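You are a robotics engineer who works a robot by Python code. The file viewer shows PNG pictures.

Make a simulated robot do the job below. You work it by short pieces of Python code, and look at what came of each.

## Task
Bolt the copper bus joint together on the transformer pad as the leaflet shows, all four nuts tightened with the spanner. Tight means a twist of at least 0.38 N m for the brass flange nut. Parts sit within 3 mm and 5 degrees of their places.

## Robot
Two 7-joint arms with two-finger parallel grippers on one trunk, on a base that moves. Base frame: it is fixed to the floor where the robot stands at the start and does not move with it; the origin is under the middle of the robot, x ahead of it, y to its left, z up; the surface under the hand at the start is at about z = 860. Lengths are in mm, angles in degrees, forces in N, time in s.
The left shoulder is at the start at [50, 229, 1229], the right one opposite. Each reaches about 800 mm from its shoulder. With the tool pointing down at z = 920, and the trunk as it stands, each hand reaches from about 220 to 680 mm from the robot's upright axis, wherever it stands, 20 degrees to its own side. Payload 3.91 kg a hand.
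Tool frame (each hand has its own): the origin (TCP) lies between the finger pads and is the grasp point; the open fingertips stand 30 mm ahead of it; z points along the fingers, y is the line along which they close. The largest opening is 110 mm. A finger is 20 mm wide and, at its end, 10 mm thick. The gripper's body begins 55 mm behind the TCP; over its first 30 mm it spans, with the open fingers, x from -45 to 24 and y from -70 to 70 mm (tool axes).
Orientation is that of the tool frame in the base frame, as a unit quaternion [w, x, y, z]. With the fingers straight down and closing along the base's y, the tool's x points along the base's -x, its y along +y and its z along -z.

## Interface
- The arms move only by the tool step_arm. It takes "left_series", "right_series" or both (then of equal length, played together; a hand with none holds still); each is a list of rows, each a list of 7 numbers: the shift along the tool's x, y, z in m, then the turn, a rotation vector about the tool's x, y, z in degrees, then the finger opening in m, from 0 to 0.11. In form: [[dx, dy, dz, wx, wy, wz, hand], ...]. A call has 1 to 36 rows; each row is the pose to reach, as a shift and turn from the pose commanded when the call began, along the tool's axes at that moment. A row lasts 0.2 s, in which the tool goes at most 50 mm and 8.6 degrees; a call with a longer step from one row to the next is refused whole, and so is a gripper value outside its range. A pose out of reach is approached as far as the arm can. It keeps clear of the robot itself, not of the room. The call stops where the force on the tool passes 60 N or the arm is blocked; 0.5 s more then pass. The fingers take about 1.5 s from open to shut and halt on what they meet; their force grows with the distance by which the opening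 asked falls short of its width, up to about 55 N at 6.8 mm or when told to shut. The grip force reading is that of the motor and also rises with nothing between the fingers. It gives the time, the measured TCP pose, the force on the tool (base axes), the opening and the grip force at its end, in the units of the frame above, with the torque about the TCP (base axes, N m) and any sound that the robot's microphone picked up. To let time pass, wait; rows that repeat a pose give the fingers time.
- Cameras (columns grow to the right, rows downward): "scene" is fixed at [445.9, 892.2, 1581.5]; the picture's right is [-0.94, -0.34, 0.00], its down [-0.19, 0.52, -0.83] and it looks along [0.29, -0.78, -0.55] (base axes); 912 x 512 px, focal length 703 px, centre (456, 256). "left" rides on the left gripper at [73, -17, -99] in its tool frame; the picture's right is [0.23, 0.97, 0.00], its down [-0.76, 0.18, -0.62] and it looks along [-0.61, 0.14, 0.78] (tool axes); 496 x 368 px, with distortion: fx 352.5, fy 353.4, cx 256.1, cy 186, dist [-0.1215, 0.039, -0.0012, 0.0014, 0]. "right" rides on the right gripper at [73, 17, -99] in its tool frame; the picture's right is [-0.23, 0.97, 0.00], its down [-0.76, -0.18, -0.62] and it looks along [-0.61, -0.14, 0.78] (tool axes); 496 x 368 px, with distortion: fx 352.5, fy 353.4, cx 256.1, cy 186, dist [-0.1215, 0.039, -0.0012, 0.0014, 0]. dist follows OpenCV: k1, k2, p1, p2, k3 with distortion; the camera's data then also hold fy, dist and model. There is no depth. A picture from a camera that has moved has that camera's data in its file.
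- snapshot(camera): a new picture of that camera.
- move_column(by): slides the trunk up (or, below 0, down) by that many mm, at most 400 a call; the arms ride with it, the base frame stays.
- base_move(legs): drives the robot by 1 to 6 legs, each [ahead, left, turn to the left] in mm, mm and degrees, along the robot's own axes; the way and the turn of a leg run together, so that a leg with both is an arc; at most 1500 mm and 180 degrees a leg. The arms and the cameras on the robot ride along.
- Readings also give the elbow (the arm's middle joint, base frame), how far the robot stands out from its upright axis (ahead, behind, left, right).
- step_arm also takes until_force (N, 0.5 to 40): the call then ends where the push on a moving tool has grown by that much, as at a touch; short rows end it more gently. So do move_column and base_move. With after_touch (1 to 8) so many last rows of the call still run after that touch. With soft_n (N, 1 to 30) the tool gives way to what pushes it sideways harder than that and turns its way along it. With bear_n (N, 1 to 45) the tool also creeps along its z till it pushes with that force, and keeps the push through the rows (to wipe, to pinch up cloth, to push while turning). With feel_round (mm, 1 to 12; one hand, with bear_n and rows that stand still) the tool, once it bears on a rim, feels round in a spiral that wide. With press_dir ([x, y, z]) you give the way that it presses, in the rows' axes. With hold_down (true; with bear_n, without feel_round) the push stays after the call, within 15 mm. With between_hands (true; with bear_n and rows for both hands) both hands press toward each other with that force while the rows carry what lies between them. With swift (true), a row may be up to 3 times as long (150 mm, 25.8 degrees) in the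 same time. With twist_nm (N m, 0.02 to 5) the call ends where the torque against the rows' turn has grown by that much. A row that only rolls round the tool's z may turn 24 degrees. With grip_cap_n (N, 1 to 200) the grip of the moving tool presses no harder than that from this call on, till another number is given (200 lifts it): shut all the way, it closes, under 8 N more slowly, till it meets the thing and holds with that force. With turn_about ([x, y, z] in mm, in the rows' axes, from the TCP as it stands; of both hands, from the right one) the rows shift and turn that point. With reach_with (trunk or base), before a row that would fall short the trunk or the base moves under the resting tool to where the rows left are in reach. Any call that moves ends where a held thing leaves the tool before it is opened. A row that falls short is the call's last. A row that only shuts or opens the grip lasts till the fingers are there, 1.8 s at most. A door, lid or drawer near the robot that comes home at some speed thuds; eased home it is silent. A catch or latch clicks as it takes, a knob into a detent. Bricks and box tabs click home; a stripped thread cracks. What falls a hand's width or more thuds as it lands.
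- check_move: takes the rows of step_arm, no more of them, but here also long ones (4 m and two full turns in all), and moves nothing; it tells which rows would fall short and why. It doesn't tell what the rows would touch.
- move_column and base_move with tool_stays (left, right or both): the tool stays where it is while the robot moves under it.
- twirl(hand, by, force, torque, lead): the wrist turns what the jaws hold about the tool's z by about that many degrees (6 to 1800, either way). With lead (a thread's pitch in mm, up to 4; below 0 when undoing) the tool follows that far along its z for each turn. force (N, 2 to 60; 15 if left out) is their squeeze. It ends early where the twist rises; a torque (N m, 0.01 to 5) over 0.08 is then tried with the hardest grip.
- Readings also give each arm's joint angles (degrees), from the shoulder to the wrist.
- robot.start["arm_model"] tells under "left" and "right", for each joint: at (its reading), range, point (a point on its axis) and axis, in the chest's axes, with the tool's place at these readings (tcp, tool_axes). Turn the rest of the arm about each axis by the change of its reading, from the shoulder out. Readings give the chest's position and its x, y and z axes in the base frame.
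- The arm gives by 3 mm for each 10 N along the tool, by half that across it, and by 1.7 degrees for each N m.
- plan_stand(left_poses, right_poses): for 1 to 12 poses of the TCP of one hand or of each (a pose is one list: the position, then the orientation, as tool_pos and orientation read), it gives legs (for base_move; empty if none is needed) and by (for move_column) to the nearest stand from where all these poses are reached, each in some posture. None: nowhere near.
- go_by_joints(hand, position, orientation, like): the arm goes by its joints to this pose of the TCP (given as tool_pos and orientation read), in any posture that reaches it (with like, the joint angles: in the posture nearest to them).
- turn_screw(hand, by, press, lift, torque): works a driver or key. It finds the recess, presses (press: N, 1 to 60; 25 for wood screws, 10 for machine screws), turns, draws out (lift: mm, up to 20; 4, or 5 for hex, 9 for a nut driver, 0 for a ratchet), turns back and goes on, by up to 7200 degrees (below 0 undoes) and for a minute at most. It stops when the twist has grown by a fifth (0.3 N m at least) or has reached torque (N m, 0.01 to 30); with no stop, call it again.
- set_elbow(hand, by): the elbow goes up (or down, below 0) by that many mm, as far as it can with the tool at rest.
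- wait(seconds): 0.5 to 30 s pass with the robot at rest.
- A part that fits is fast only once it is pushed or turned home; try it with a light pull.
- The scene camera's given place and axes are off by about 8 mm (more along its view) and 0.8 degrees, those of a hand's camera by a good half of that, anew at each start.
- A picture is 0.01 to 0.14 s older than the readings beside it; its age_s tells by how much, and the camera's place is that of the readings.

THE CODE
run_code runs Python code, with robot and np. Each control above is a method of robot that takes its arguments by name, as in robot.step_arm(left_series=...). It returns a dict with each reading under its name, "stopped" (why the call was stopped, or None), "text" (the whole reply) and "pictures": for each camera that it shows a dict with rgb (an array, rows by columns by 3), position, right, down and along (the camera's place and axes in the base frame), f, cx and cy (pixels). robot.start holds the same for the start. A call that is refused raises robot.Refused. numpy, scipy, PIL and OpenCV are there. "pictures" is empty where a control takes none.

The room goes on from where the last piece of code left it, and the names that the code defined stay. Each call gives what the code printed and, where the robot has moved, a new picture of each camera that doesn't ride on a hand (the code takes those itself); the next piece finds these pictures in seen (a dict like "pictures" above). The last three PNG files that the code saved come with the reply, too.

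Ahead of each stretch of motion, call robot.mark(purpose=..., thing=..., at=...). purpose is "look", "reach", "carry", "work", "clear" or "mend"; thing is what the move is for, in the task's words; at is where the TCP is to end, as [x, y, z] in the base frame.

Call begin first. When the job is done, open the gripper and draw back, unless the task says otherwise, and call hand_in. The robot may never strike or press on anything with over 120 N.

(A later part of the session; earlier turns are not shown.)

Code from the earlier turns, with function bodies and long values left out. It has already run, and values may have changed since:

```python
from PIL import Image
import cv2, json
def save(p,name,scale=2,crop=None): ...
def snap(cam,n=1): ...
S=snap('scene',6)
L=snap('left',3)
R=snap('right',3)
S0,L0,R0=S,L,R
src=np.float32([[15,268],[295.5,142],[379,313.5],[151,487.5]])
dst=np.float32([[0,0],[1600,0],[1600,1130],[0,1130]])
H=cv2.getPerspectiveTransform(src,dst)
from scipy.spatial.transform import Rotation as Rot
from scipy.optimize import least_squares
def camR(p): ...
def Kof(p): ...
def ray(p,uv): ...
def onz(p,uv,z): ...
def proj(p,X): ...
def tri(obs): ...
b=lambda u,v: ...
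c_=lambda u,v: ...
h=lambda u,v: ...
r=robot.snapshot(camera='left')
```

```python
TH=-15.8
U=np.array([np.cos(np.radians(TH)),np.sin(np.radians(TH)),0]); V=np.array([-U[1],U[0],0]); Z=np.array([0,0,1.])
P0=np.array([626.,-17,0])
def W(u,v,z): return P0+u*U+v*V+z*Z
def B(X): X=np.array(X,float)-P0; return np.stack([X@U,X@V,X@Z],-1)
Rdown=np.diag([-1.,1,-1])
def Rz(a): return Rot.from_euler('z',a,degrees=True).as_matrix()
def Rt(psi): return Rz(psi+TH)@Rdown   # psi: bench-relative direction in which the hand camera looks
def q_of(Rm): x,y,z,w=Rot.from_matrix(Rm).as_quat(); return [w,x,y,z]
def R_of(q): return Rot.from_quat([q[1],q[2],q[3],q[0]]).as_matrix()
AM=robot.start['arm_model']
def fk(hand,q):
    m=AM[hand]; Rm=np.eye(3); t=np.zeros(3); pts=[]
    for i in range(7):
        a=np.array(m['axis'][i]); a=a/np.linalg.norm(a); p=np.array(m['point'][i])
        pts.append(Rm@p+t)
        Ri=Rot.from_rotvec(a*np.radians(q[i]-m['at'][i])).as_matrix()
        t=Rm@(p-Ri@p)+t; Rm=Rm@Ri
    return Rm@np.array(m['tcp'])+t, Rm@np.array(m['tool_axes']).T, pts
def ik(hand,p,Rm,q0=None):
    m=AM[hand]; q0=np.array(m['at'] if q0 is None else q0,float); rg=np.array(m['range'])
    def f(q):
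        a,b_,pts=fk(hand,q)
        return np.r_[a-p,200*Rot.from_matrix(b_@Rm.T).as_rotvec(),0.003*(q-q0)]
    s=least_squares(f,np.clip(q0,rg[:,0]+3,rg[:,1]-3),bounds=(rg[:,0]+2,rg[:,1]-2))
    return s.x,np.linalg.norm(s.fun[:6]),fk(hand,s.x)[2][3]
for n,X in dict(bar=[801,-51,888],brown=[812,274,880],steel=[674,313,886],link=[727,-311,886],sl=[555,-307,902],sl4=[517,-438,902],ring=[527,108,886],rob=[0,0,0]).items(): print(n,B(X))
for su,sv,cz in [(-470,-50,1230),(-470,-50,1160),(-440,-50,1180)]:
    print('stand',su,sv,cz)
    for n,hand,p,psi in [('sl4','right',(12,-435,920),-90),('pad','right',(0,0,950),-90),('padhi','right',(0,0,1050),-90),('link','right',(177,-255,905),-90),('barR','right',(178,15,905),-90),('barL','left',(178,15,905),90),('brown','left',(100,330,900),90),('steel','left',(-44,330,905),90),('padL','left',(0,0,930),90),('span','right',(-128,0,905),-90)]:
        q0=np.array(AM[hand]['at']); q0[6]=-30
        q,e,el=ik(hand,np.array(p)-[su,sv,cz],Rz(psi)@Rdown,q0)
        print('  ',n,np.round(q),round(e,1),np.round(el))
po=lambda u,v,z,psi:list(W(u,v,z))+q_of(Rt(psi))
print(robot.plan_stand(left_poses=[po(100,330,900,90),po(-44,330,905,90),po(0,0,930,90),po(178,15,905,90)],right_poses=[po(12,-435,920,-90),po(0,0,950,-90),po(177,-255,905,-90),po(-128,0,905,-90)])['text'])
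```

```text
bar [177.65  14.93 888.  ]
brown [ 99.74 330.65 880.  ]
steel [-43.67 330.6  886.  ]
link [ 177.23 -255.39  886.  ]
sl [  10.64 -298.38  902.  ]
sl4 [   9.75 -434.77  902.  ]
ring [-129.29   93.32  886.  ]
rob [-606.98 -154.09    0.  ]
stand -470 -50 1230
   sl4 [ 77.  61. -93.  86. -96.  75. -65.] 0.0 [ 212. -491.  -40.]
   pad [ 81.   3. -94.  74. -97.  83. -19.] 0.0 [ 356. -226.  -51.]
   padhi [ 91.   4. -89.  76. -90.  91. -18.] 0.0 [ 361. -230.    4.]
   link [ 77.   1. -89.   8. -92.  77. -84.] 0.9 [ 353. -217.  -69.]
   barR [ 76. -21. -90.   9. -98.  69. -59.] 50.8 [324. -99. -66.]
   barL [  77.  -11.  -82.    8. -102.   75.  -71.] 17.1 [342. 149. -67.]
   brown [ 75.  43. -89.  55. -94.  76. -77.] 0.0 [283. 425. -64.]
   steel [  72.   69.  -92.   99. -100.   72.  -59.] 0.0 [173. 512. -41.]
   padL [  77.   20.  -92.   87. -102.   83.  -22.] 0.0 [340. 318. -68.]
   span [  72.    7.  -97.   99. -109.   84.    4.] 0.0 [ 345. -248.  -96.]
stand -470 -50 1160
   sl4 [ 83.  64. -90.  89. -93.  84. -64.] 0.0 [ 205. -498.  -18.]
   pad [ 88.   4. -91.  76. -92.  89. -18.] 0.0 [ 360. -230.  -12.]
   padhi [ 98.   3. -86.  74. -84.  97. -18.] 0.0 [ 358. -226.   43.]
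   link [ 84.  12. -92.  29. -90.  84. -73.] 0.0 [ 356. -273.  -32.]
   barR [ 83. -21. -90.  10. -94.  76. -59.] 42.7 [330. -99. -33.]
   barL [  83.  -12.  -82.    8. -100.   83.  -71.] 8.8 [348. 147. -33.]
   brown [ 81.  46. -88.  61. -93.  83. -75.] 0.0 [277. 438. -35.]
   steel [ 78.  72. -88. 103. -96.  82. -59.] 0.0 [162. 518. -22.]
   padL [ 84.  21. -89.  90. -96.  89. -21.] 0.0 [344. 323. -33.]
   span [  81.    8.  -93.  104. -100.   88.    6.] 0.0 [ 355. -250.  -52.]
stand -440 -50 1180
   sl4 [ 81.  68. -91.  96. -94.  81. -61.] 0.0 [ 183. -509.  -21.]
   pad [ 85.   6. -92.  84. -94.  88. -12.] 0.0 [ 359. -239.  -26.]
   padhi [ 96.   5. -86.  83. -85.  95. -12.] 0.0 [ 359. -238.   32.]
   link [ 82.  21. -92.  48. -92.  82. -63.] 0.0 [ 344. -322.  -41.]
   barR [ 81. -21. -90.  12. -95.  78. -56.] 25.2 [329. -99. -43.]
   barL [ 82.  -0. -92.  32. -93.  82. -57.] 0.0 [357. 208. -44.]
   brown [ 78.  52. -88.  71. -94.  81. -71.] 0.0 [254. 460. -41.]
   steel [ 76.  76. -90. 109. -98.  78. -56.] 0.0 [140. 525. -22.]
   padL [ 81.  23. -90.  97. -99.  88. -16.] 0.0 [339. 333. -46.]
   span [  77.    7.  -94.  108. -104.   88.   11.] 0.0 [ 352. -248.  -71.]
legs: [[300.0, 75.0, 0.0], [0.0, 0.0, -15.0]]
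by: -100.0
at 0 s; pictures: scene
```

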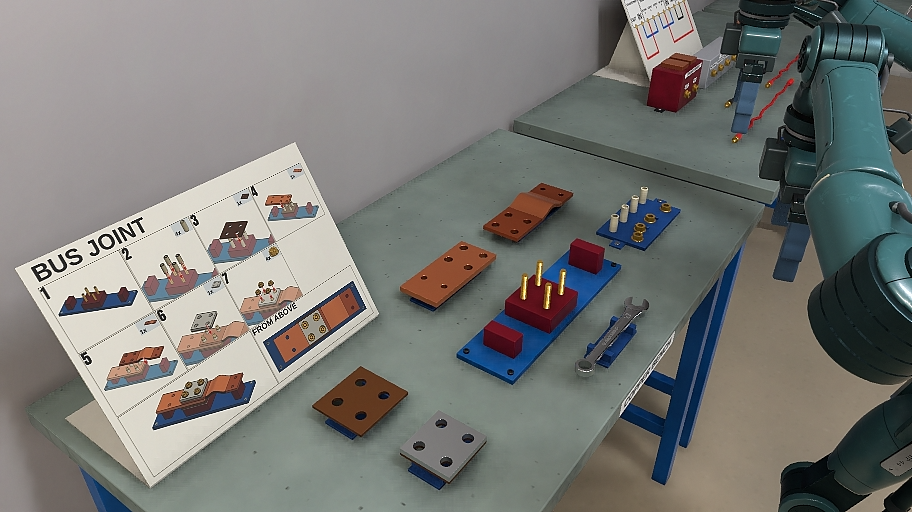

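```python
LOG=[]; PICS=[]
last=robot.start
def rec(r,show=True):
    global last
    last=r; LOG.append({k:v for k,v in r.items() if k!='pictures'})
    if show: print(r['text'])
    return r
def meas(hand,r=None):
    r=r or last; return np.array(r[hand+'_tool_pos'],float),R_of(r[hand+'_orientation'])
def pic(hand,n=3):
    p=snap(hand,n); p['hand']=hand; p['tp'],p['tR']=meas(hand); p['w']=last[hand+'_width']; p['id']=len(PICS)
    if 'CMD' in globals(): p['cp'],p['cR']=CMD[hand][0].copy(),CMD[hand][1].copy()
    PICS.append(p); return p
pic('left'); pic('right')
robot.mark(purpose='reach',thing='sleeves at the bench',at=[float(x) for x in W(-31,-200,1215)])
rec(robot.base_move(legs=[[200,77,-15.8]]))
L=pic('left'); R=pic('right'); save(L,'l.png'); save(R,'r.png')
for p in PICS: print(p['hand'],p['tR'].T@(p['position']-p['tp']),(p['tR'].T@camR(p)).T.round(4).tolist())
```

```text
t: 1.9
left_tool_pos: [556.7, 79.8, 1169.5]
left_orientation: [-0.001, 0.139, 0.99, -0.001]
left_force: [-0.3, 0.3, -0.2]
left_ft_torque: [0.03, 0.01, 0.02]
left_width: 109.9
left_finger_force: 0.0
left_joint angles: [98.7, 40.2, -71.9, 123.6, -70.7, 105.6, -92.8]
left_elbow: [603.7, 364.0, 1273.1]
right_tool_pos: [537.9, -204.1, 1214.0]
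right_orientation: [0.001, 0.139, 0.99, 0.0]
right_force: [-0.7, 0.9, -0.8]
right_ft_torque: [0.02, 0.02, -0.01]
right_width: 110.1
right_finger_force: 0.1
right_joint angles: [104.7, 40.1, -74.4, 108.5, -70.4, 109.5, -106.6]
right_elbow: [369.7, -431.8, 1300.2]
trunk travel left (down, up): [-449.0, 54.0]
robot x, y, heading: [206.0, 46.4, -15.8]
stands out: [434.0, 295.0, 481.0, 479.0]
chest position: [206.7, 46.3, 1228.6]
chest axes: [[0.9614, -0.2751, -0.0008], [0.2751, 0.9614, -0.0001], [0.0007, -0.0001, 1.0]]
left [ 72.5  -20.49 -97.47] [[0.2281, 0.9736, -0.0027], [-0.7607, 0.1765, -0.6246], [-0.6077, 0.1445, 0.7809]]
right [ 73.7  16.2 -98.1] [[-0.2273, 0.9738, 0.0007], [-0.762, -0.1774, -0.6228], [-0.6064, -0.1421, 0.7824]]
left [ 72.71 -18.61 -99.43] [[0.2271, 0.9739, -0.0023], [-0.763, 0.1765, -0.6218], [-0.6052, 0.1429, 0.7832]]
right [ 71.38  16.04 -98.64] [[-0.2259, 0.9741, -0.0001], [-0.7636, -0.1771, -0.6209], [-0.6049, -0.1402, 0.7839]]
at 2 s; pictures: scene, l.png, r.png
```

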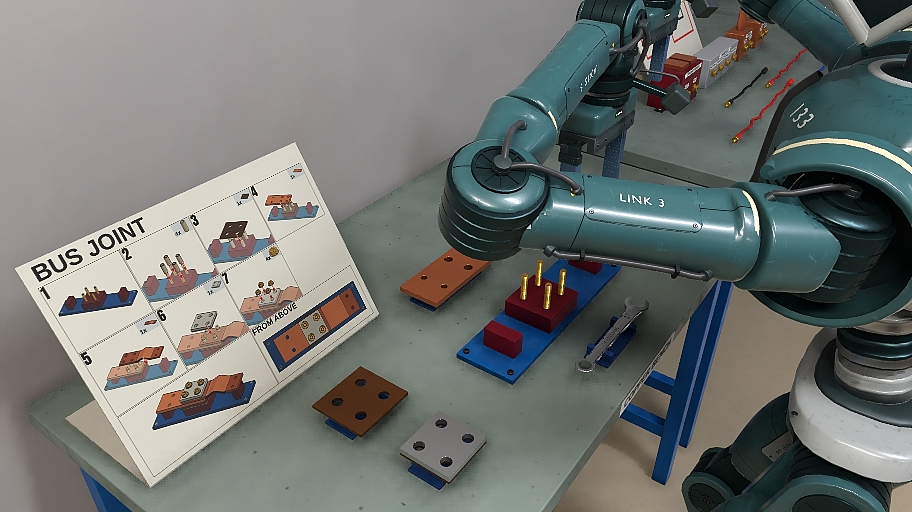

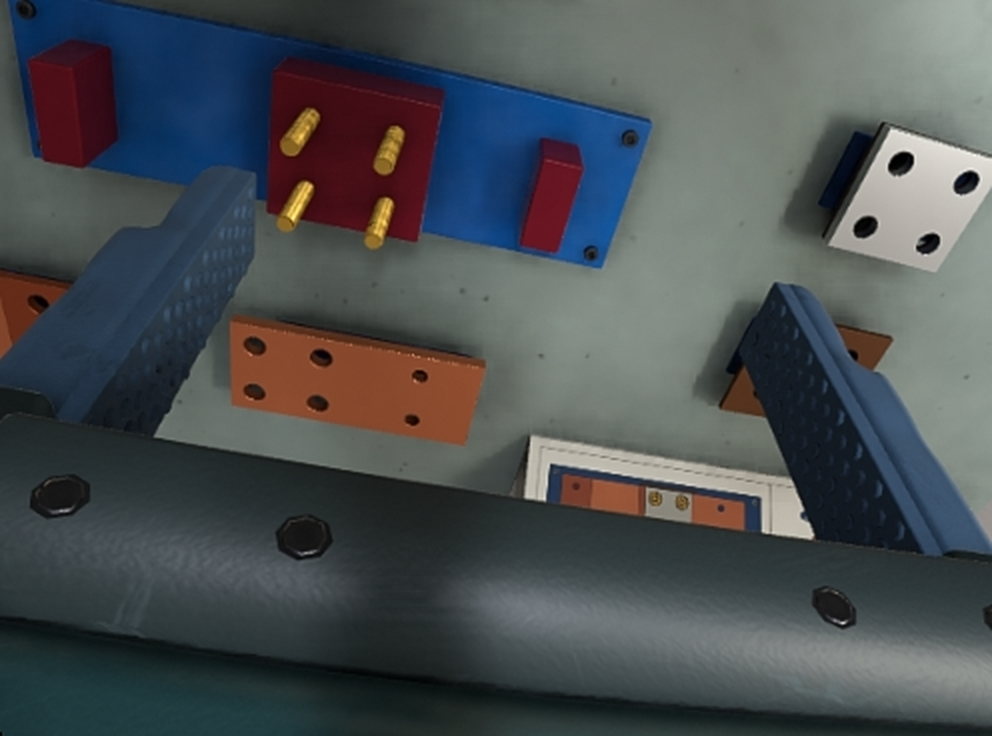

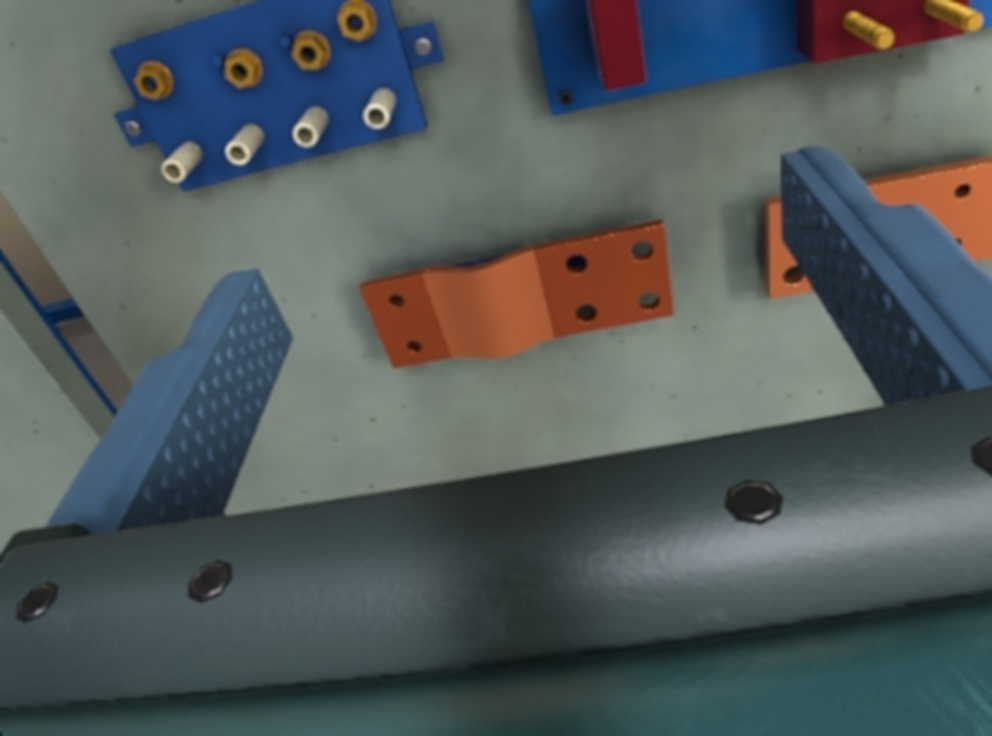

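```python
def fl(x): return [float(a) for a in x]
robot.mark(purpose='reach',thing='sleeves',at=fl(meas('right')[0]-[0,0,100]))
rec(robot.move_column(by=-100))
L=pic('left'); R=pic('right'); save(L,'l.png'); save(R,'r.png')
print(B(onz(S0,[(151,487.5),(379,313.5)],860)))
```

```text
t: 3.7
left_tool_pos: [557.3, 81.2, 1070.8]
left_orientation: [0.0, 0.139, 0.99, -0.001]
left_force: [-0.6, -0.4, 0.8]
left_ft_torque: [0.01, 0.01, -0.01]
left_width: 109.9
left_finger_force: 0.1
left_joint angles: [98.5, 40.2, -71.8, 123.6, -70.8, 105.6, -92.8]
left_elbow: [603.9, 365.3, 1176.7]
right_tool_pos: [536.6, -204.6, 1115.2]
right_orientation: [0.002, 0.139, 0.99, -0.001]
right_force: [0.2, 0.1, -0.4]
right_ft_torque: [0.02, 0.02, 0.02]
right_width: 110.1
right_finger_force: 0.1
right_joint angles: [104.5, 40.0, -74.3, 108.6, -70.5, 109.5, -106.5]
right_elbow: [371.3, -432.9, 1198.2]
trunk travel left (down, up): [-349.0, 154.0]
robot x, y, heading: [206.5, 46.5, -15.8]
stands out: [433.0, 295.0, 481.0, 479.0]
chest position: [204.3, 47.5, 1129.6]
chest axes: [[0.9614, -0.2753, 0.0001], [0.2753, 0.9614, 0.0], [-0.0001, 0.0, 1.0]]
[[220.65 584.17 860.  ]
 [221.05 153.76 860.  ]]
at 4 s; pictures: scene, l.png, r.png
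```

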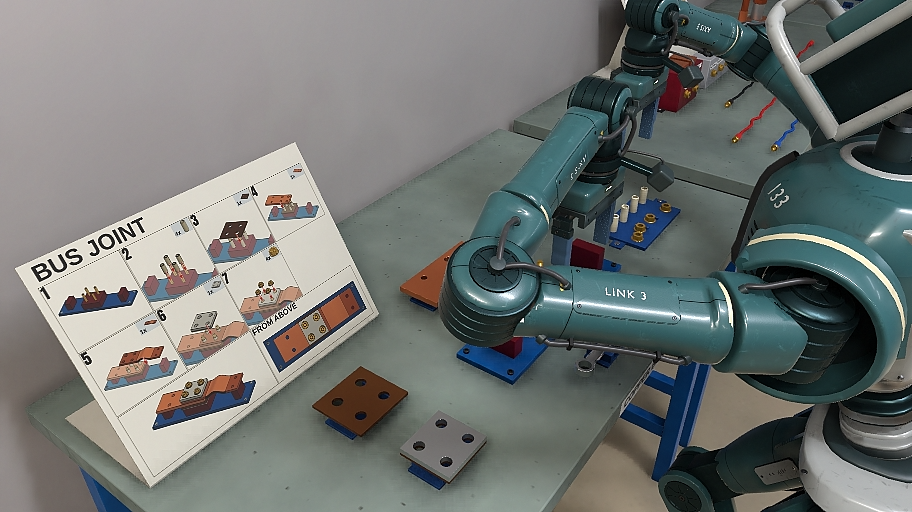

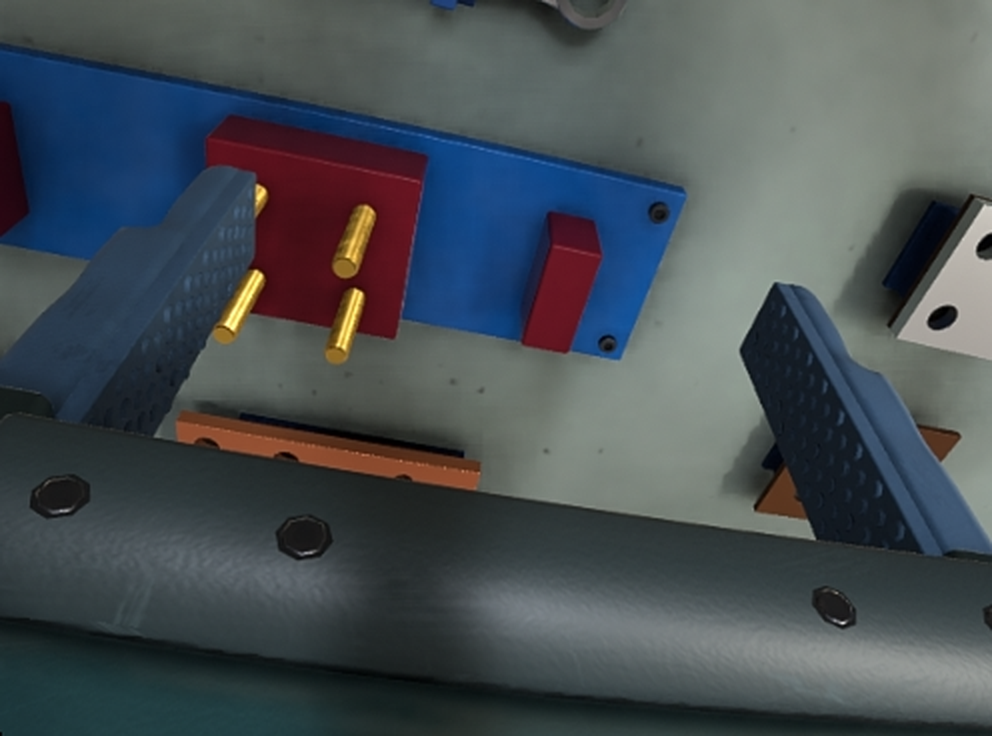

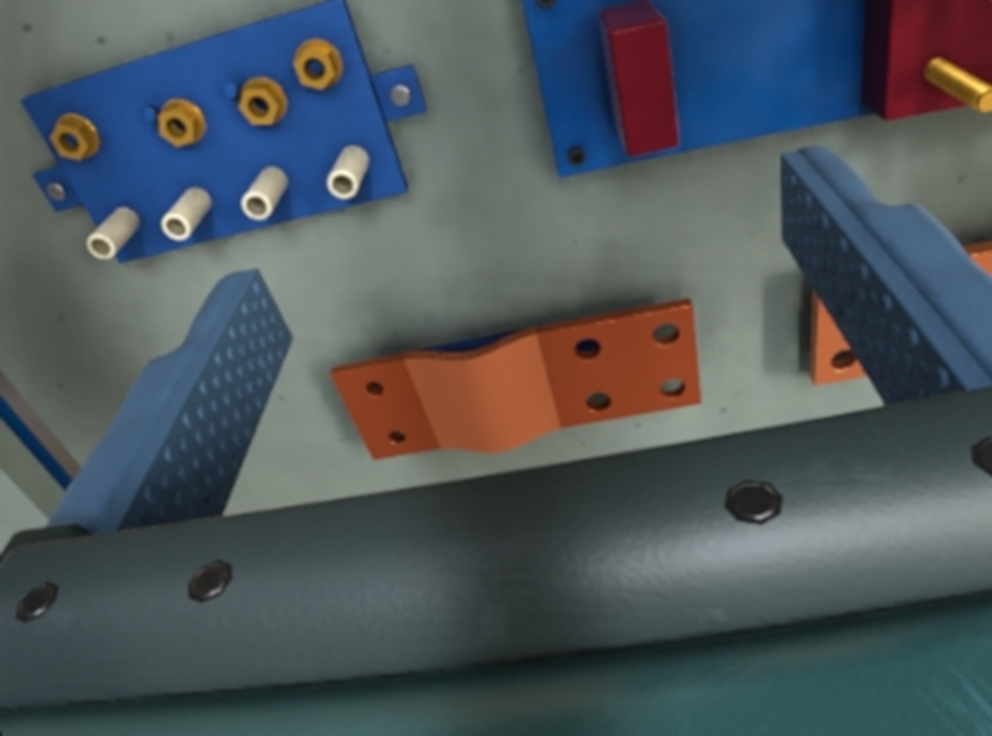

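```python
from scipy.spatial.transform import Slerp
CMD={'left':[np.array([557.0,80.5,1070.3]),Rz(-15.98)@Rdown,110.],'right':[np.array([537.2,-204.4,1114.8]),Rz(-15.98)@Rdown,110.]}
def plan(hand,wps,n=None,ease=1.5):
    # wps: list of (pos,R,width,vstep); width applies from the start of that leg
    p0,R0_,w0=CMD[hand]; P=[p0];Rs=[R0_];T=[0];Ws=[]
    for wp in wps:
        p,Rm,w=wp[:3]; vs=wp[3] if len(wp)>3 else 45
        Rm=Rs[-1] if Rm is None else Rm
        w=(Ws[-1] if Ws else w0) if w is None else w
        ang=np.degrees(Rot.from_matrix(Rs[-1].T@Rm).magnitude())
        T.append(T[-1]+max(np.linalg.norm(p-P[-1])/vs,ang/8.0,1e-3));P.append(np.array(p,float));Rs.append(Rm);Ws.append(w)
    T=np.array(T);P=np.array(P)
    N=int(np.ceil(T[-1]+ease-0.05)) if n is None else n
    N=max(N,2); e=min(ease,N-T[-1]) if N-T[-1]>0 else 0
    T=T*(N-e)/T[-1]
    rv=np.array([Rot.from_matrix(R0_.T@Rm).as_rotvec() for Rm in Rs])
    Q=np.c_[(P-p0)@R0_/1000,np.degrees(rv)]
    rows=[]
    for k in range(1,N+1):
        ts=np.linspace(k-e,k,21)
        q=[np.interp(ts,T,Q[:,j]).mean() for j in range(6)]
        leg=min(max(np.searchsorted(T,k-e/2-0.5)-1,0),len(Ws)-1)
        rows.append(fl(q)+[float(Ws[leg])/1000])
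    rows[-1][6]=float(Ws[-1])/1000
    return rows,[P[-1],Rs[-1],Ws[-1]]
def brief(r,hands):
    for hd in hands:
        p,Rm=meas(hd,r)
        print(f"t{r['t']} {hd} B{B(p)} d{p-CMD[hd][0]} dR{np.degrees(Rot.from_matrix(Rm@CMD[hd][1].T).as_rotvec())} F{r[hd+'_force']} T{r[hd+'_ft_torque']} w{r[hd+'_width']} g{r[hd+'_finger_force']} q{r[hd+'_joint angles']} chest{r['chest position'][2]}")
    std=set(robot.start.keys())
    ex={k:v for k,v in r.items() if k not in std}
    if r['stopped'] or ex: print('   >>',r['stopped'],ex)
def go(left=None,right=None,hold=0,check=False,ease=1.5,**kw):
    hs={k:v for k,v in dict(left=left,right=right).items() if v is not None}
    pl={k:plan(k,v,ease=ease) for k,v in hs.items()}
    N=max(len(v[0]) for v in pl.values())
    pl={k:plan(k,v,N,ease=ease) for k,v in hs.items()}
    args={k+'_series':v[0]+[v[0][-1]]*hold for k,v in pl.items()}
    if check: print(N,robot.check_move(**args)['text']); return
    r=rec(robot.step_arm(**args,**kw),False)
    for k,v in pl.items(): CMD[k]=v[1]
    brief(r,hs)
    if r['stopped']:
        for k in hs: CMD[k][0]=meas(k)[0]
        print('   (CMD position reset to the reading)')
    LOG[-1]['cmd']={k:[np.copy(x) for x in v] for k,v in CMD.items()}
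    return r
def mark(p,t,at): robot.mark(purpose=p,thing=t,at=fl(at))
a=dict(left=[(W(95,330,1020),Rt(90),110)],right=[(W(10,-298,1000),Rt(-90),34)])
go(check=True,**a)
```

```text
13 every row is in reach
at 4 s; pictures: scene
```

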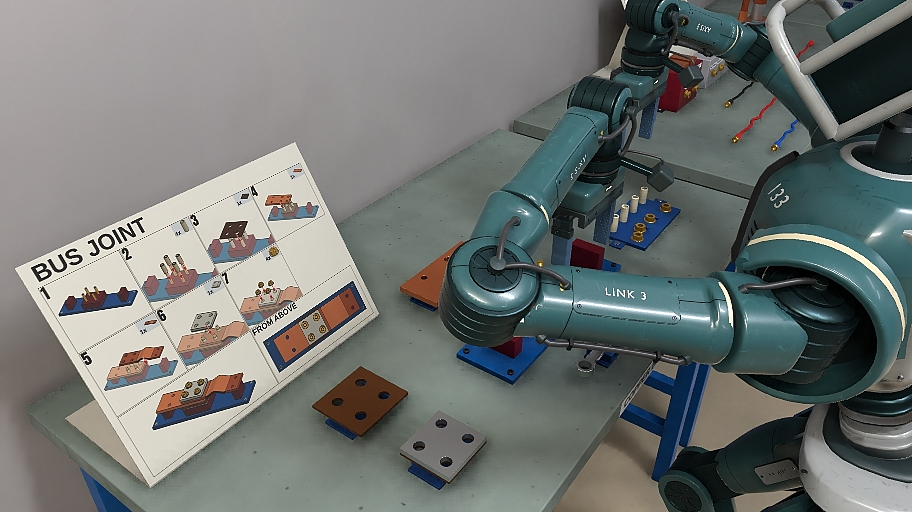

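```python
mark('reach','first sleeve (right hand); insulating plate (left hand)',W(10,-298,1000))
go(**a)
L=pic('left'); R=pic('right'); save(L,'l.png'); save(R,'r.png')
```

```text
t6.9 left B[  96.21  330.27 1018.6 ] d[ 1.24 -0.07 -1.4 ] dR[-0.05  0.25  0.02] F[0.3, 0.4, 0.6] T[-0.03, 0.0, -0.02] w109.9 g0.2 q[95.4, 56.4, -83.4, 78.2, -89.1, 101.6, -67.8] chest1130.2
t6.9 right B[  10.03 -298.03 1001.4 ] d[ 0.02 -0.04  1.4 ] dR[ 0.11  0.23 -0.05] F[0.0, 0.4, -0.3] T[0.01, -0.01, 0.0] w33.8 g0.1 q[103.8, 55.2, -96.0, 108.5, -80.7, 92.7, -37.1] chest1130.2
   >> None {"left joints allow a turn about the tool's z of": [100.0, -240.0], "right joints allow a turn about the tool's z of": [210.0, -130.0]}
at 7 s; pictures: scene, l.png, r.png
```

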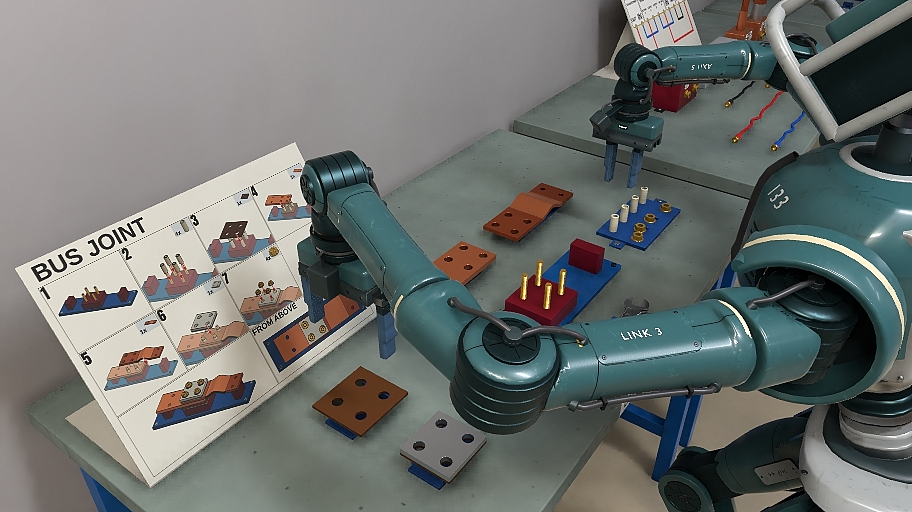

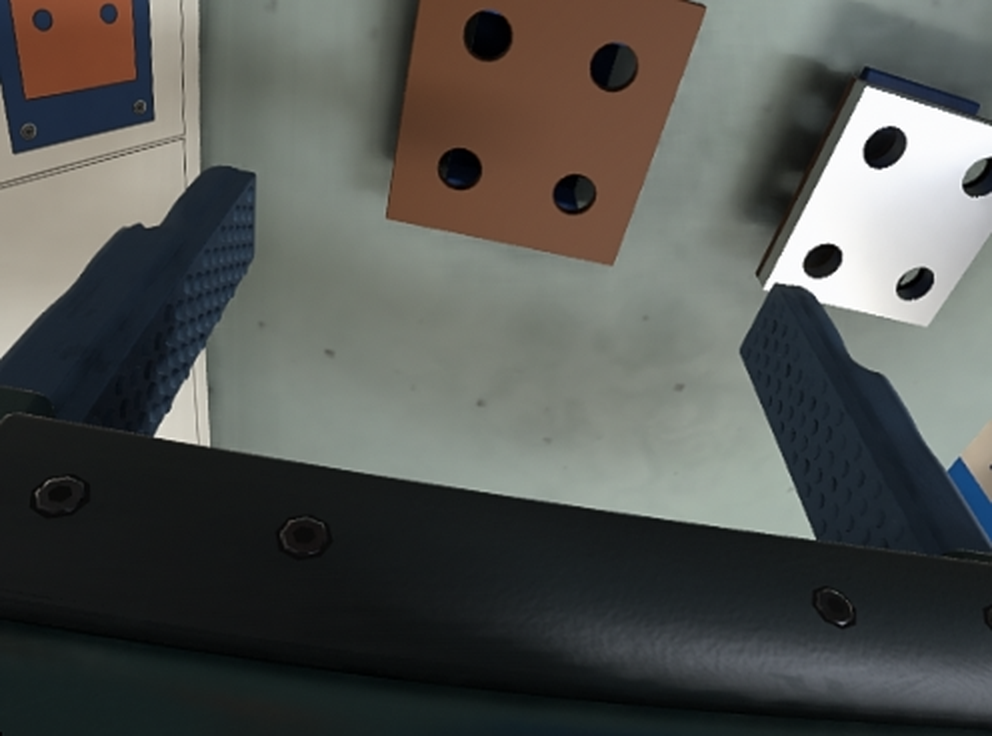

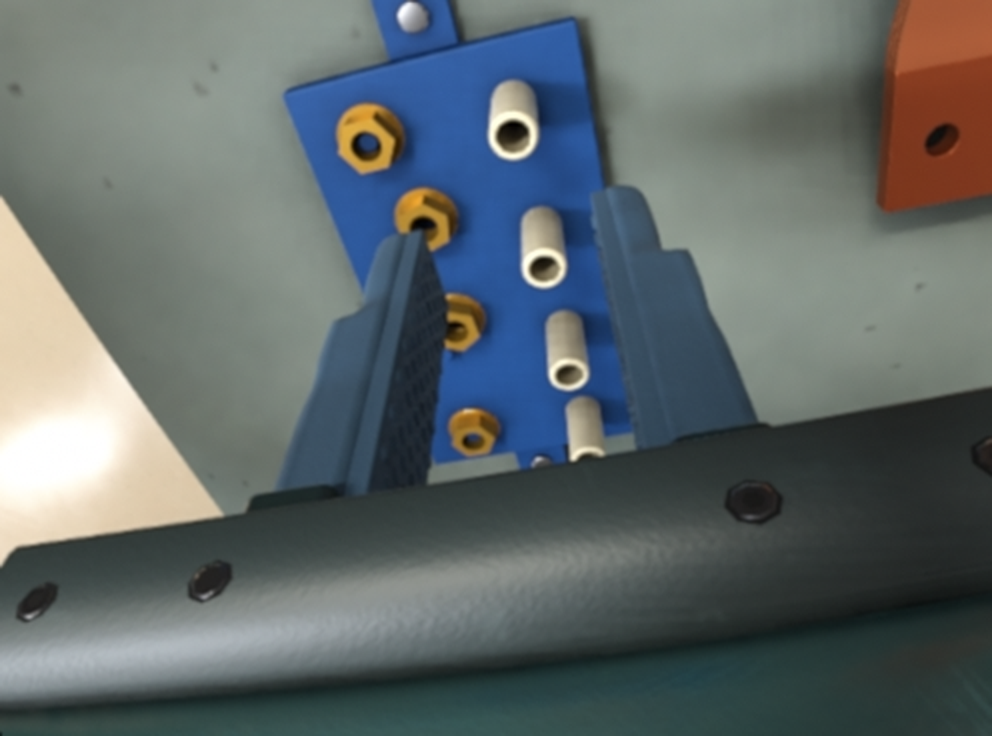

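```python
from scipy.ndimage import map_coordinates, gaussian_filter1d, gaussian_filter
from scipy.optimize import minimize
S0['hand']='scene'; S0['id']=-1
def getp(i): return S0 if i==-1 else PICS[i]
def samp(p,uv):
    if 'spl' not in p:
        from scipy.ndimage import spline_filter
        p['spl']=[spline_filter(p['rgb'][...,c].astype(float),3) for c in range(3)]
    return np.stack([map_coordinates(p['spl'][c],[uv[...,1],uv[...,0]],order=3,prefilter=False,mode='nearest') for c in range(3)],-1)
def circ(X,r,n=48,a0=0,a1=360):
    a=np.radians(np.linspace(a0,a1,n,endpoint=False)); return np.array(X)+np.c_[np.cos(a),np.sin(a),0*a]*r
def fitc(p,X,r,search=2.0,fixr=False,arc=(0,360),sign=0):
    X=np.array(X,float); px=np.linalg.norm(X-p['position'])/p['f']; d=0.6*px
    def sc(x):
        rr=r if fixr else x[2]; C=X+[x[0],x[1],0]
        g=samp(p,proj(p,circ(C,rr+d,48,*arc)))-samp(p,proj(p,circ(C,rr-d,48,*arc)))
        g=np.linalg.norm(g,axis=1) if sign==0 else np.maximum(sign*g.sum(1),0)
        return -np.mean(np.sqrt(g+1))+(0 if fixr else 3*max(0,abs(rr-r)-0.8))
    gs=np.arange(-search,search+.01,max(0.5*px,search/6))
    best=min(((sc([a,b_,r]),a,b_) for a in gs for b_ in gs))
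    x0=np.array([best[1],best[2],r])
    s=minimize(sc,x0,method='Nelder-Mead',options=dict(xatol=.01,fatol=1e-4,initial_simplex=np.r_[[x0],x0+0.3*np.eye(3)]))
    return X+[s.x[0],s.x[1],0],(r if fixr else s.x[2]),-s.fun
def montage(items,name,n=10,sz=150):
    T=[]
    for p,X,r,lab in items:
        c=proj(p,X); pts=proj(p,circ(X,r,24)); hw=np.abs(pts-c).max()*1.9; k=sz/(2*hw)
        M=np.array([[k,0,sz/2-k*c[0]],[0,k,sz/2-k*c[1]]]); t=cv2.warpAffine(p['rgb'],M,(sz,sz),flags=cv2.INTER_CUBIC)
        for q in (pts-c)*k+sz/2: cv2.circle(t,(int(round(q[0])),int(round(q[1]))),1,(0,255,0),-1)
        cv2.putText(t,lab,(2,12),0,0.42,(255,255,0),1); T.append(t)
    n=min(n,len(T))
    while len(T)%n: T.append(np.zeros((sz,sz,3),np.uint8))
    Image.fromarray(np.vstack([np.hstack(T[i:i+n]) for i in range(0,len(T),n)])).save(name)
FZ=dict(sl=(902,5.2),nut=(880,4.7),lk=(886,8.2),ls=(886,5.7),br=(888,8.2),bs=(888,5.7),bn=(880,8.2),st=(886,8.2))
def kind(n): return n.rstrip('0123456789')
# holes: 0=(-u,-v) 1=(+u,-v) 2=(-u,+v) 3=(+u,+v)
G={-1:dict(lk0=b(736,307),lk1=b(641,272),lk2=b(672,357),lk3=b(577,322),ls0=b(904,173),ls1=b(814,145),br0=b(516,477),br1=b(418,437),br2=b(441,536),br3=b(342,496),bs0=b(320,631),bs1=b(220,587),bn0=c_(563,331),bn1=c_(424,255),bn2=c_(425,453),bn3=c_(285,371),st0=c_(1068,589),st1=c_(907,500),st2=c_(937,730),st3=c_(774,635)),
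0:dict(st0=h(634,487),st2=h(680,505)),
1:dict(sl0=h(351,303),sl1=h(286,302),sl3=h(162,297),nut0=h(350,223),nut1=h(305,234),nut2=h(241,231),nut3=h(158,218),lk2=h(540,435),lk0=h(485,433),ls0=h(328,428),ls1=h(334,463)),
2:dict(br0=h(254,346),br1=h(254,392),br2=h(321,357),br3=h(317,403),bs0=h(420,376),bs1=h(412,420),st0=h(901,163),st1=h(865,227),st2=h(966,182),st3=h(928,243)),
3:dict(sl0=h(376,116),sl1=h(306,135),sl2=h(238,152),sl3=h(174,171),nut0=h(356,20),nut1=h(308,52),nut2=h(241,70),nut3=h(150,82),lk0=h(577,263),lk1=h(586,313),lk2=h(642,250),lk3=h(649,300),ls0=h(396,300),ls1=h(414,346),bs0=h(963,190)),
4:dict(st1=h(942,317)),
5:dict(sl0=h(343,184),sl1=h(258,204),sl2=h(177,226),sl3=h(102,245),nut0=h(316,68),nut1=h(260,104),nut2=h(178,126),nut3=h(71,140),lk0=h(588,347),lk1=h(598,401),lk2=h(666,333),lk3=h(672,386),ls0=h(374,388),ls1=h(397,437),br1=h(843,358)),
6:dict(bn0=h(614,67),bn1=h(488,35),bn2=h(574,194),bn3=h(460,169),st1=h(885,147),st3=h(823,260),st2=h(915,283)),
7:dict(sl0=h(513,136),sl1=h(544,267),sl2=h(569,373),nut0=h(366,146),nut3=h(473,439),ls0=h(941,139))}
OBS={}; it=[]
for i,g in G.items():
    p=getp(i)
    for n,uv in g.items():
        z,r=FZ[kind(n)]; X,rr,s=fitc(p,onz(p,uv,z),r,1.5,sign=1 if kind(n) in('sl','nut','st') else 0)
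        OBS[i,n]=proj(p,X); it.append((p,X,rr,f'{i} {n} {rr:.1f}'))
montage(it,'m.png',11,140)
```

```text
at 7 s; pictures: m.png
```

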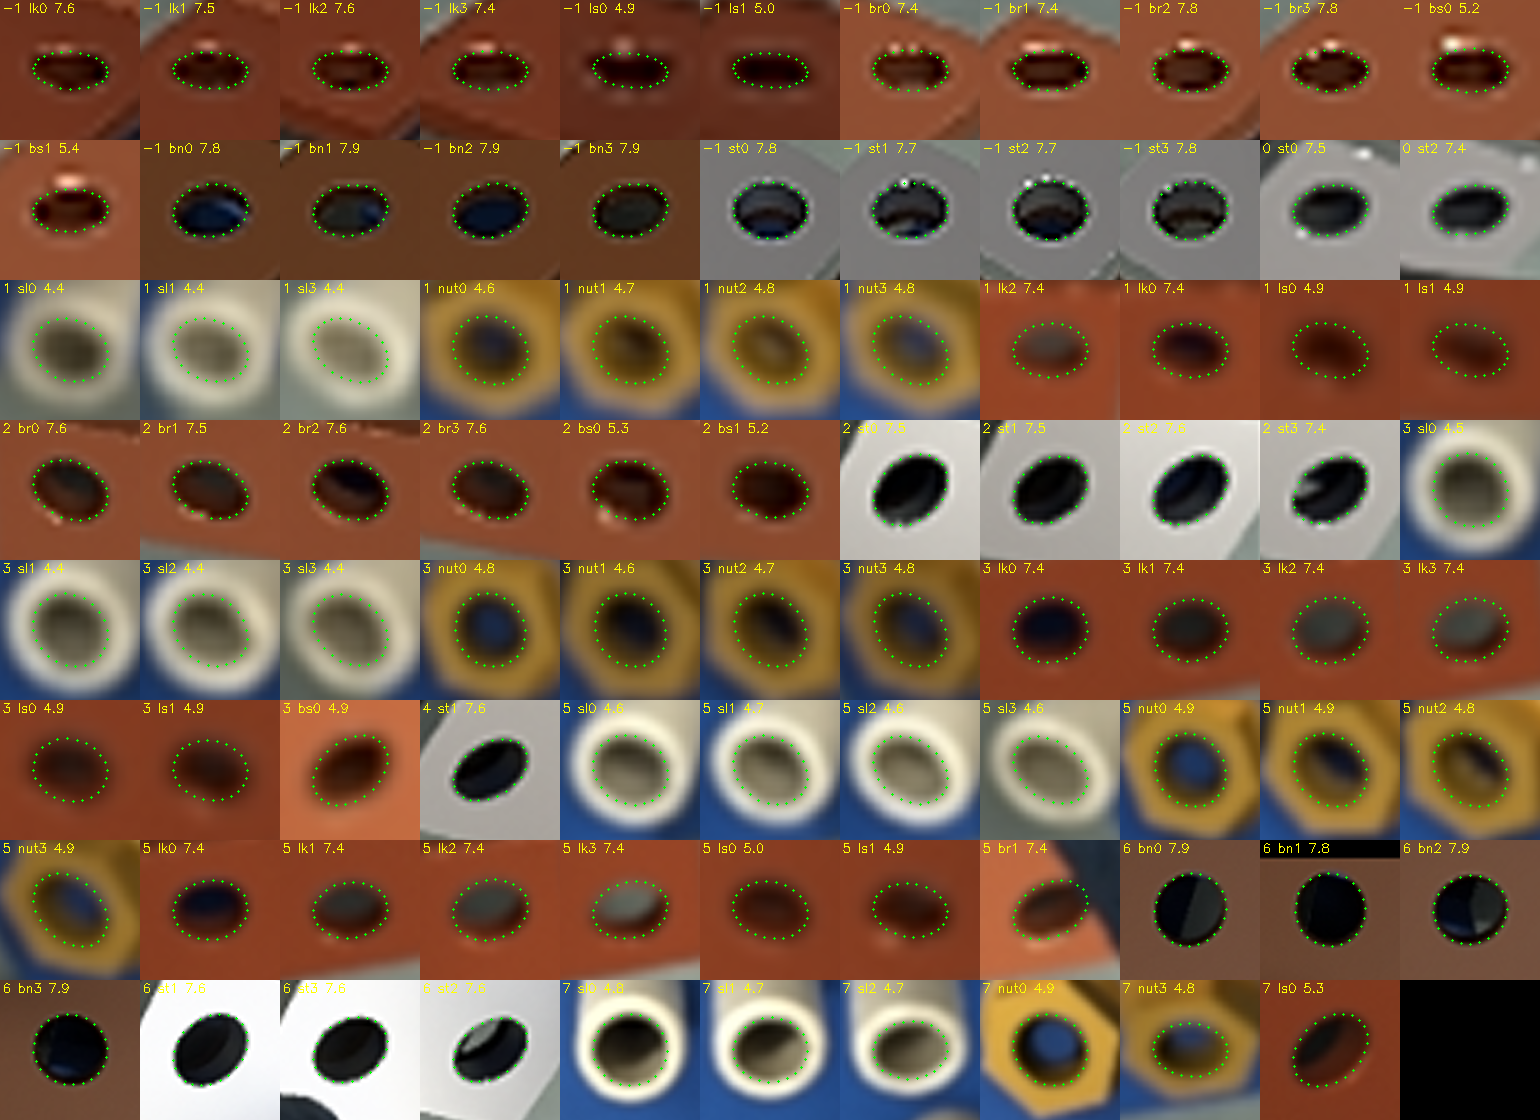

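```python
from scipy.ndimage import spline_filter
from scipy.spatial import ConvexHull
def cyl_outline(p,T,Bt,r,n=60,r2=None):
    pts=np.r_[proj(p,circ(T,r,40)),proj(p,circ(Bt,r2 or r,40))]
    hp=pts[ConvexHull(pts).vertices]; hp=np.r_[hp,hp[:1]]
    s=np.r_[0,np.cumsum(np.linalg.norm(np.diff(hp,axis=0),axis=1))]
    t=(np.arange(n)+.5)/n*s[-1]
    f=lambda t:np.c_[np.interp(t%s[-1],s,hp[:,0]),np.interp(t%s[-1],s,hp[:,1])]
    q=f(t); d=f(t+.5)-f(t-.5); nn=np.c_[d[:,1],-d[:,0]]; nn/=np.linalg.norm(nn,axis=1)[:,None]
    return q,nn
gold=lambda c:np.clip(np.minimum(c[...,0],c[...,1]*1.25)-0.75*c[...,2],0,75)
def fitcyl(p,T,Bt,r,feat=gold,mask=None,fixr=False):
    T=np.array(T,float);Bt=np.array(Bt,float)
    def un(x): return T+[x[0],x[1],0],Bt+[x[2],x[3],0],r+(0 if fixr else x[4])
    def sc(x,d):
        q,nn=cyl_outline(p,*un(x),n=120)
        g=feat(samp(p,q-d*nn))-feat(samp(p,q+d*nn))
        if mask is not None: g=g*mask(q)
        return -np.mean(g)+0.02*np.sum(x**2)
    x=np.zeros(5)
    for d in (1.5,0.7):
        x=minimize(sc,x,args=(d,),method='Nelder-Mead',options=dict(xatol=.01,fatol=1e-3,initial_simplex=np.r_[[x],x+0.4*np.eye(5)])).x
    return un(x)
def tile(p,pts,lab='',sz=300,m=1.4):
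    pts=np.array(pts); c=(pts.max(0)+pts.min(0))/2; hw=np.abs(pts-c).max()*m; k=sz/(2*hw)
    M=np.array([[k,0,sz/2-k*c[0]],[0,k,sz/2-k*c[1]]]); t=cv2.warpAffine(p['rgb'],M,(sz,sz),flags=cv2.INTER_CUBIC)
    for q in (pts-c)*k+sz/2: cv2.circle(t,(int(round(q[0])),int(round(q[1]))),1,(0,255,0),-1)
    cv2.putText(t,lab,(2,12),0,0.45,(255,255,255),1); return t
def tiles(T,name,n=5):
    T=list(T); n=min(n,len(T))
    while len(T)%n: T.append(np.zeros_like(T[0]))
    Image.fromarray(np.vstack([np.hstack(T[i:i+n]) for i in range(0,len(T),n)])).save(name)
SG={(-1,0):(b(917,553),b(905,667)),(-1,1):(b(800,509),b(791,622)),(-1,2):(b(844,622),b(833,738)),(-1,3):(b(725,575),b(717,690)),
(0,2):(h(248,447),h(265,404)),(1,0):(h(767,309),h(751,277)),(1,1):(h(752,361),h(737,325)),(1,3):(h(816,364),h(798,328)),
(2,0):(h(291,146),h(310,116)),(2,1):(h(287,223),h(305,188)),(2,2):(h(384,165),h(395,133)),(2,3):(h(374,240),h(385,204)),
(4,1):(h(225,333),h(254,279)),(4,2):(h(345,266),h(364,216)),(4,3):(h(337,353),h(353,298))}
TT=[]
for (i,k),(t_,b_) in SG.items():
    p=getp(i); T,Bt,r=fitcyl(p,onz(p,t_,942),onz(p,b_,898),5)
    OBS[i,f'stt{k}']=proj(p,T); OBS[i,f'stb{k}']=proj(p,Bt)
    TT.append(tile(p,cyl_outline(p,T,Bt,r)[0],f'{i} {k} r{r:.2f}'))
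tiles(TT,'m.png')
it=[]
for (i,n),uv in {(-1,'sc0'):b(1168,520),(-1,'sc2'):b(652,1056),(-1,'sc3'):b(431,952),(0,'sc2'):h(445,427),(1,'sc0'):h(512,222),(1,'sc1'):h(507,316),(2,'sc2'):h(630,138),(2,'sc3'):h(590,254),(4,'sc2'):h(659,213),(4,'sc3'):h(608,344),(3,'sc1'):h(565,97),(5,'sc1'):h(576,156),(1,'tr0'):h(401,250),(1,'tr1'):h(128,241),(3,'tr0'):h(423,46),(3,'tr1'):h(132,128),(5,'tr0'):h(400,95),(5,'tr1'):h(55,191),(7,'tr0'):h(412,17)}.items():
    p=getp(i); X,rr,s=fitc(p,onz(p,uv,870),4.6,1.5); OBS[i,n]=proj(p,X); it.append((p,X,rr,f'{i} {n} {rr:.1f}'))
montage(it,'m2.png',10,140)
# nominal mounts
NOM={}
for hd in('left','right'):
    ps=[p for p in PICS if p['hand']==hd]
    print(hd,np.mean([p['tR'].T@(p['position']-p['tp']) for p in ps],0),np.mean([(p['tR'].T@camR(p)).T for p in ps],0).round(4).tolist())
TT=[]
for i,uvs in [(5,[(270,300),(790,195)]),(7,[(425,255),(605,210)]),(4,[(245,205),(765,315)])]:
    for uv in uvs:
        c=np.round(np.array(h(*uv))); im=Image.fromarray(PICS[i]['rgb']).crop((c[0]-25,c[1]-25,c[0]+25,c[1]+25)).resize((500,500),Image.BICUBIC); TT.append(np.array(im)); print(i,c-25)
tiles(TT,'m3.png',3)
```

```text
left [ 73.79 -18.98 -99.08] [[0.2273, 0.9738, -0.0016], [-0.7619, 0.1768, -0.6232], [-0.6066, 0.1428, 0.7821]]
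right [ 72.35  16.87 -98.12] [[-0.2269, 0.9739, -0.0003], [-0.7626, -0.1779, -0.6219], [-0.6057, -0.1409, 0.7831]]
5 [109. 125.]
5 [369.  72.]
7 [187. 102.]
7 [277.  79.]
4 [97. 77.]
4 [357. 132.]
at 7 s; pictures: m.png, m2.png, m3.png
```

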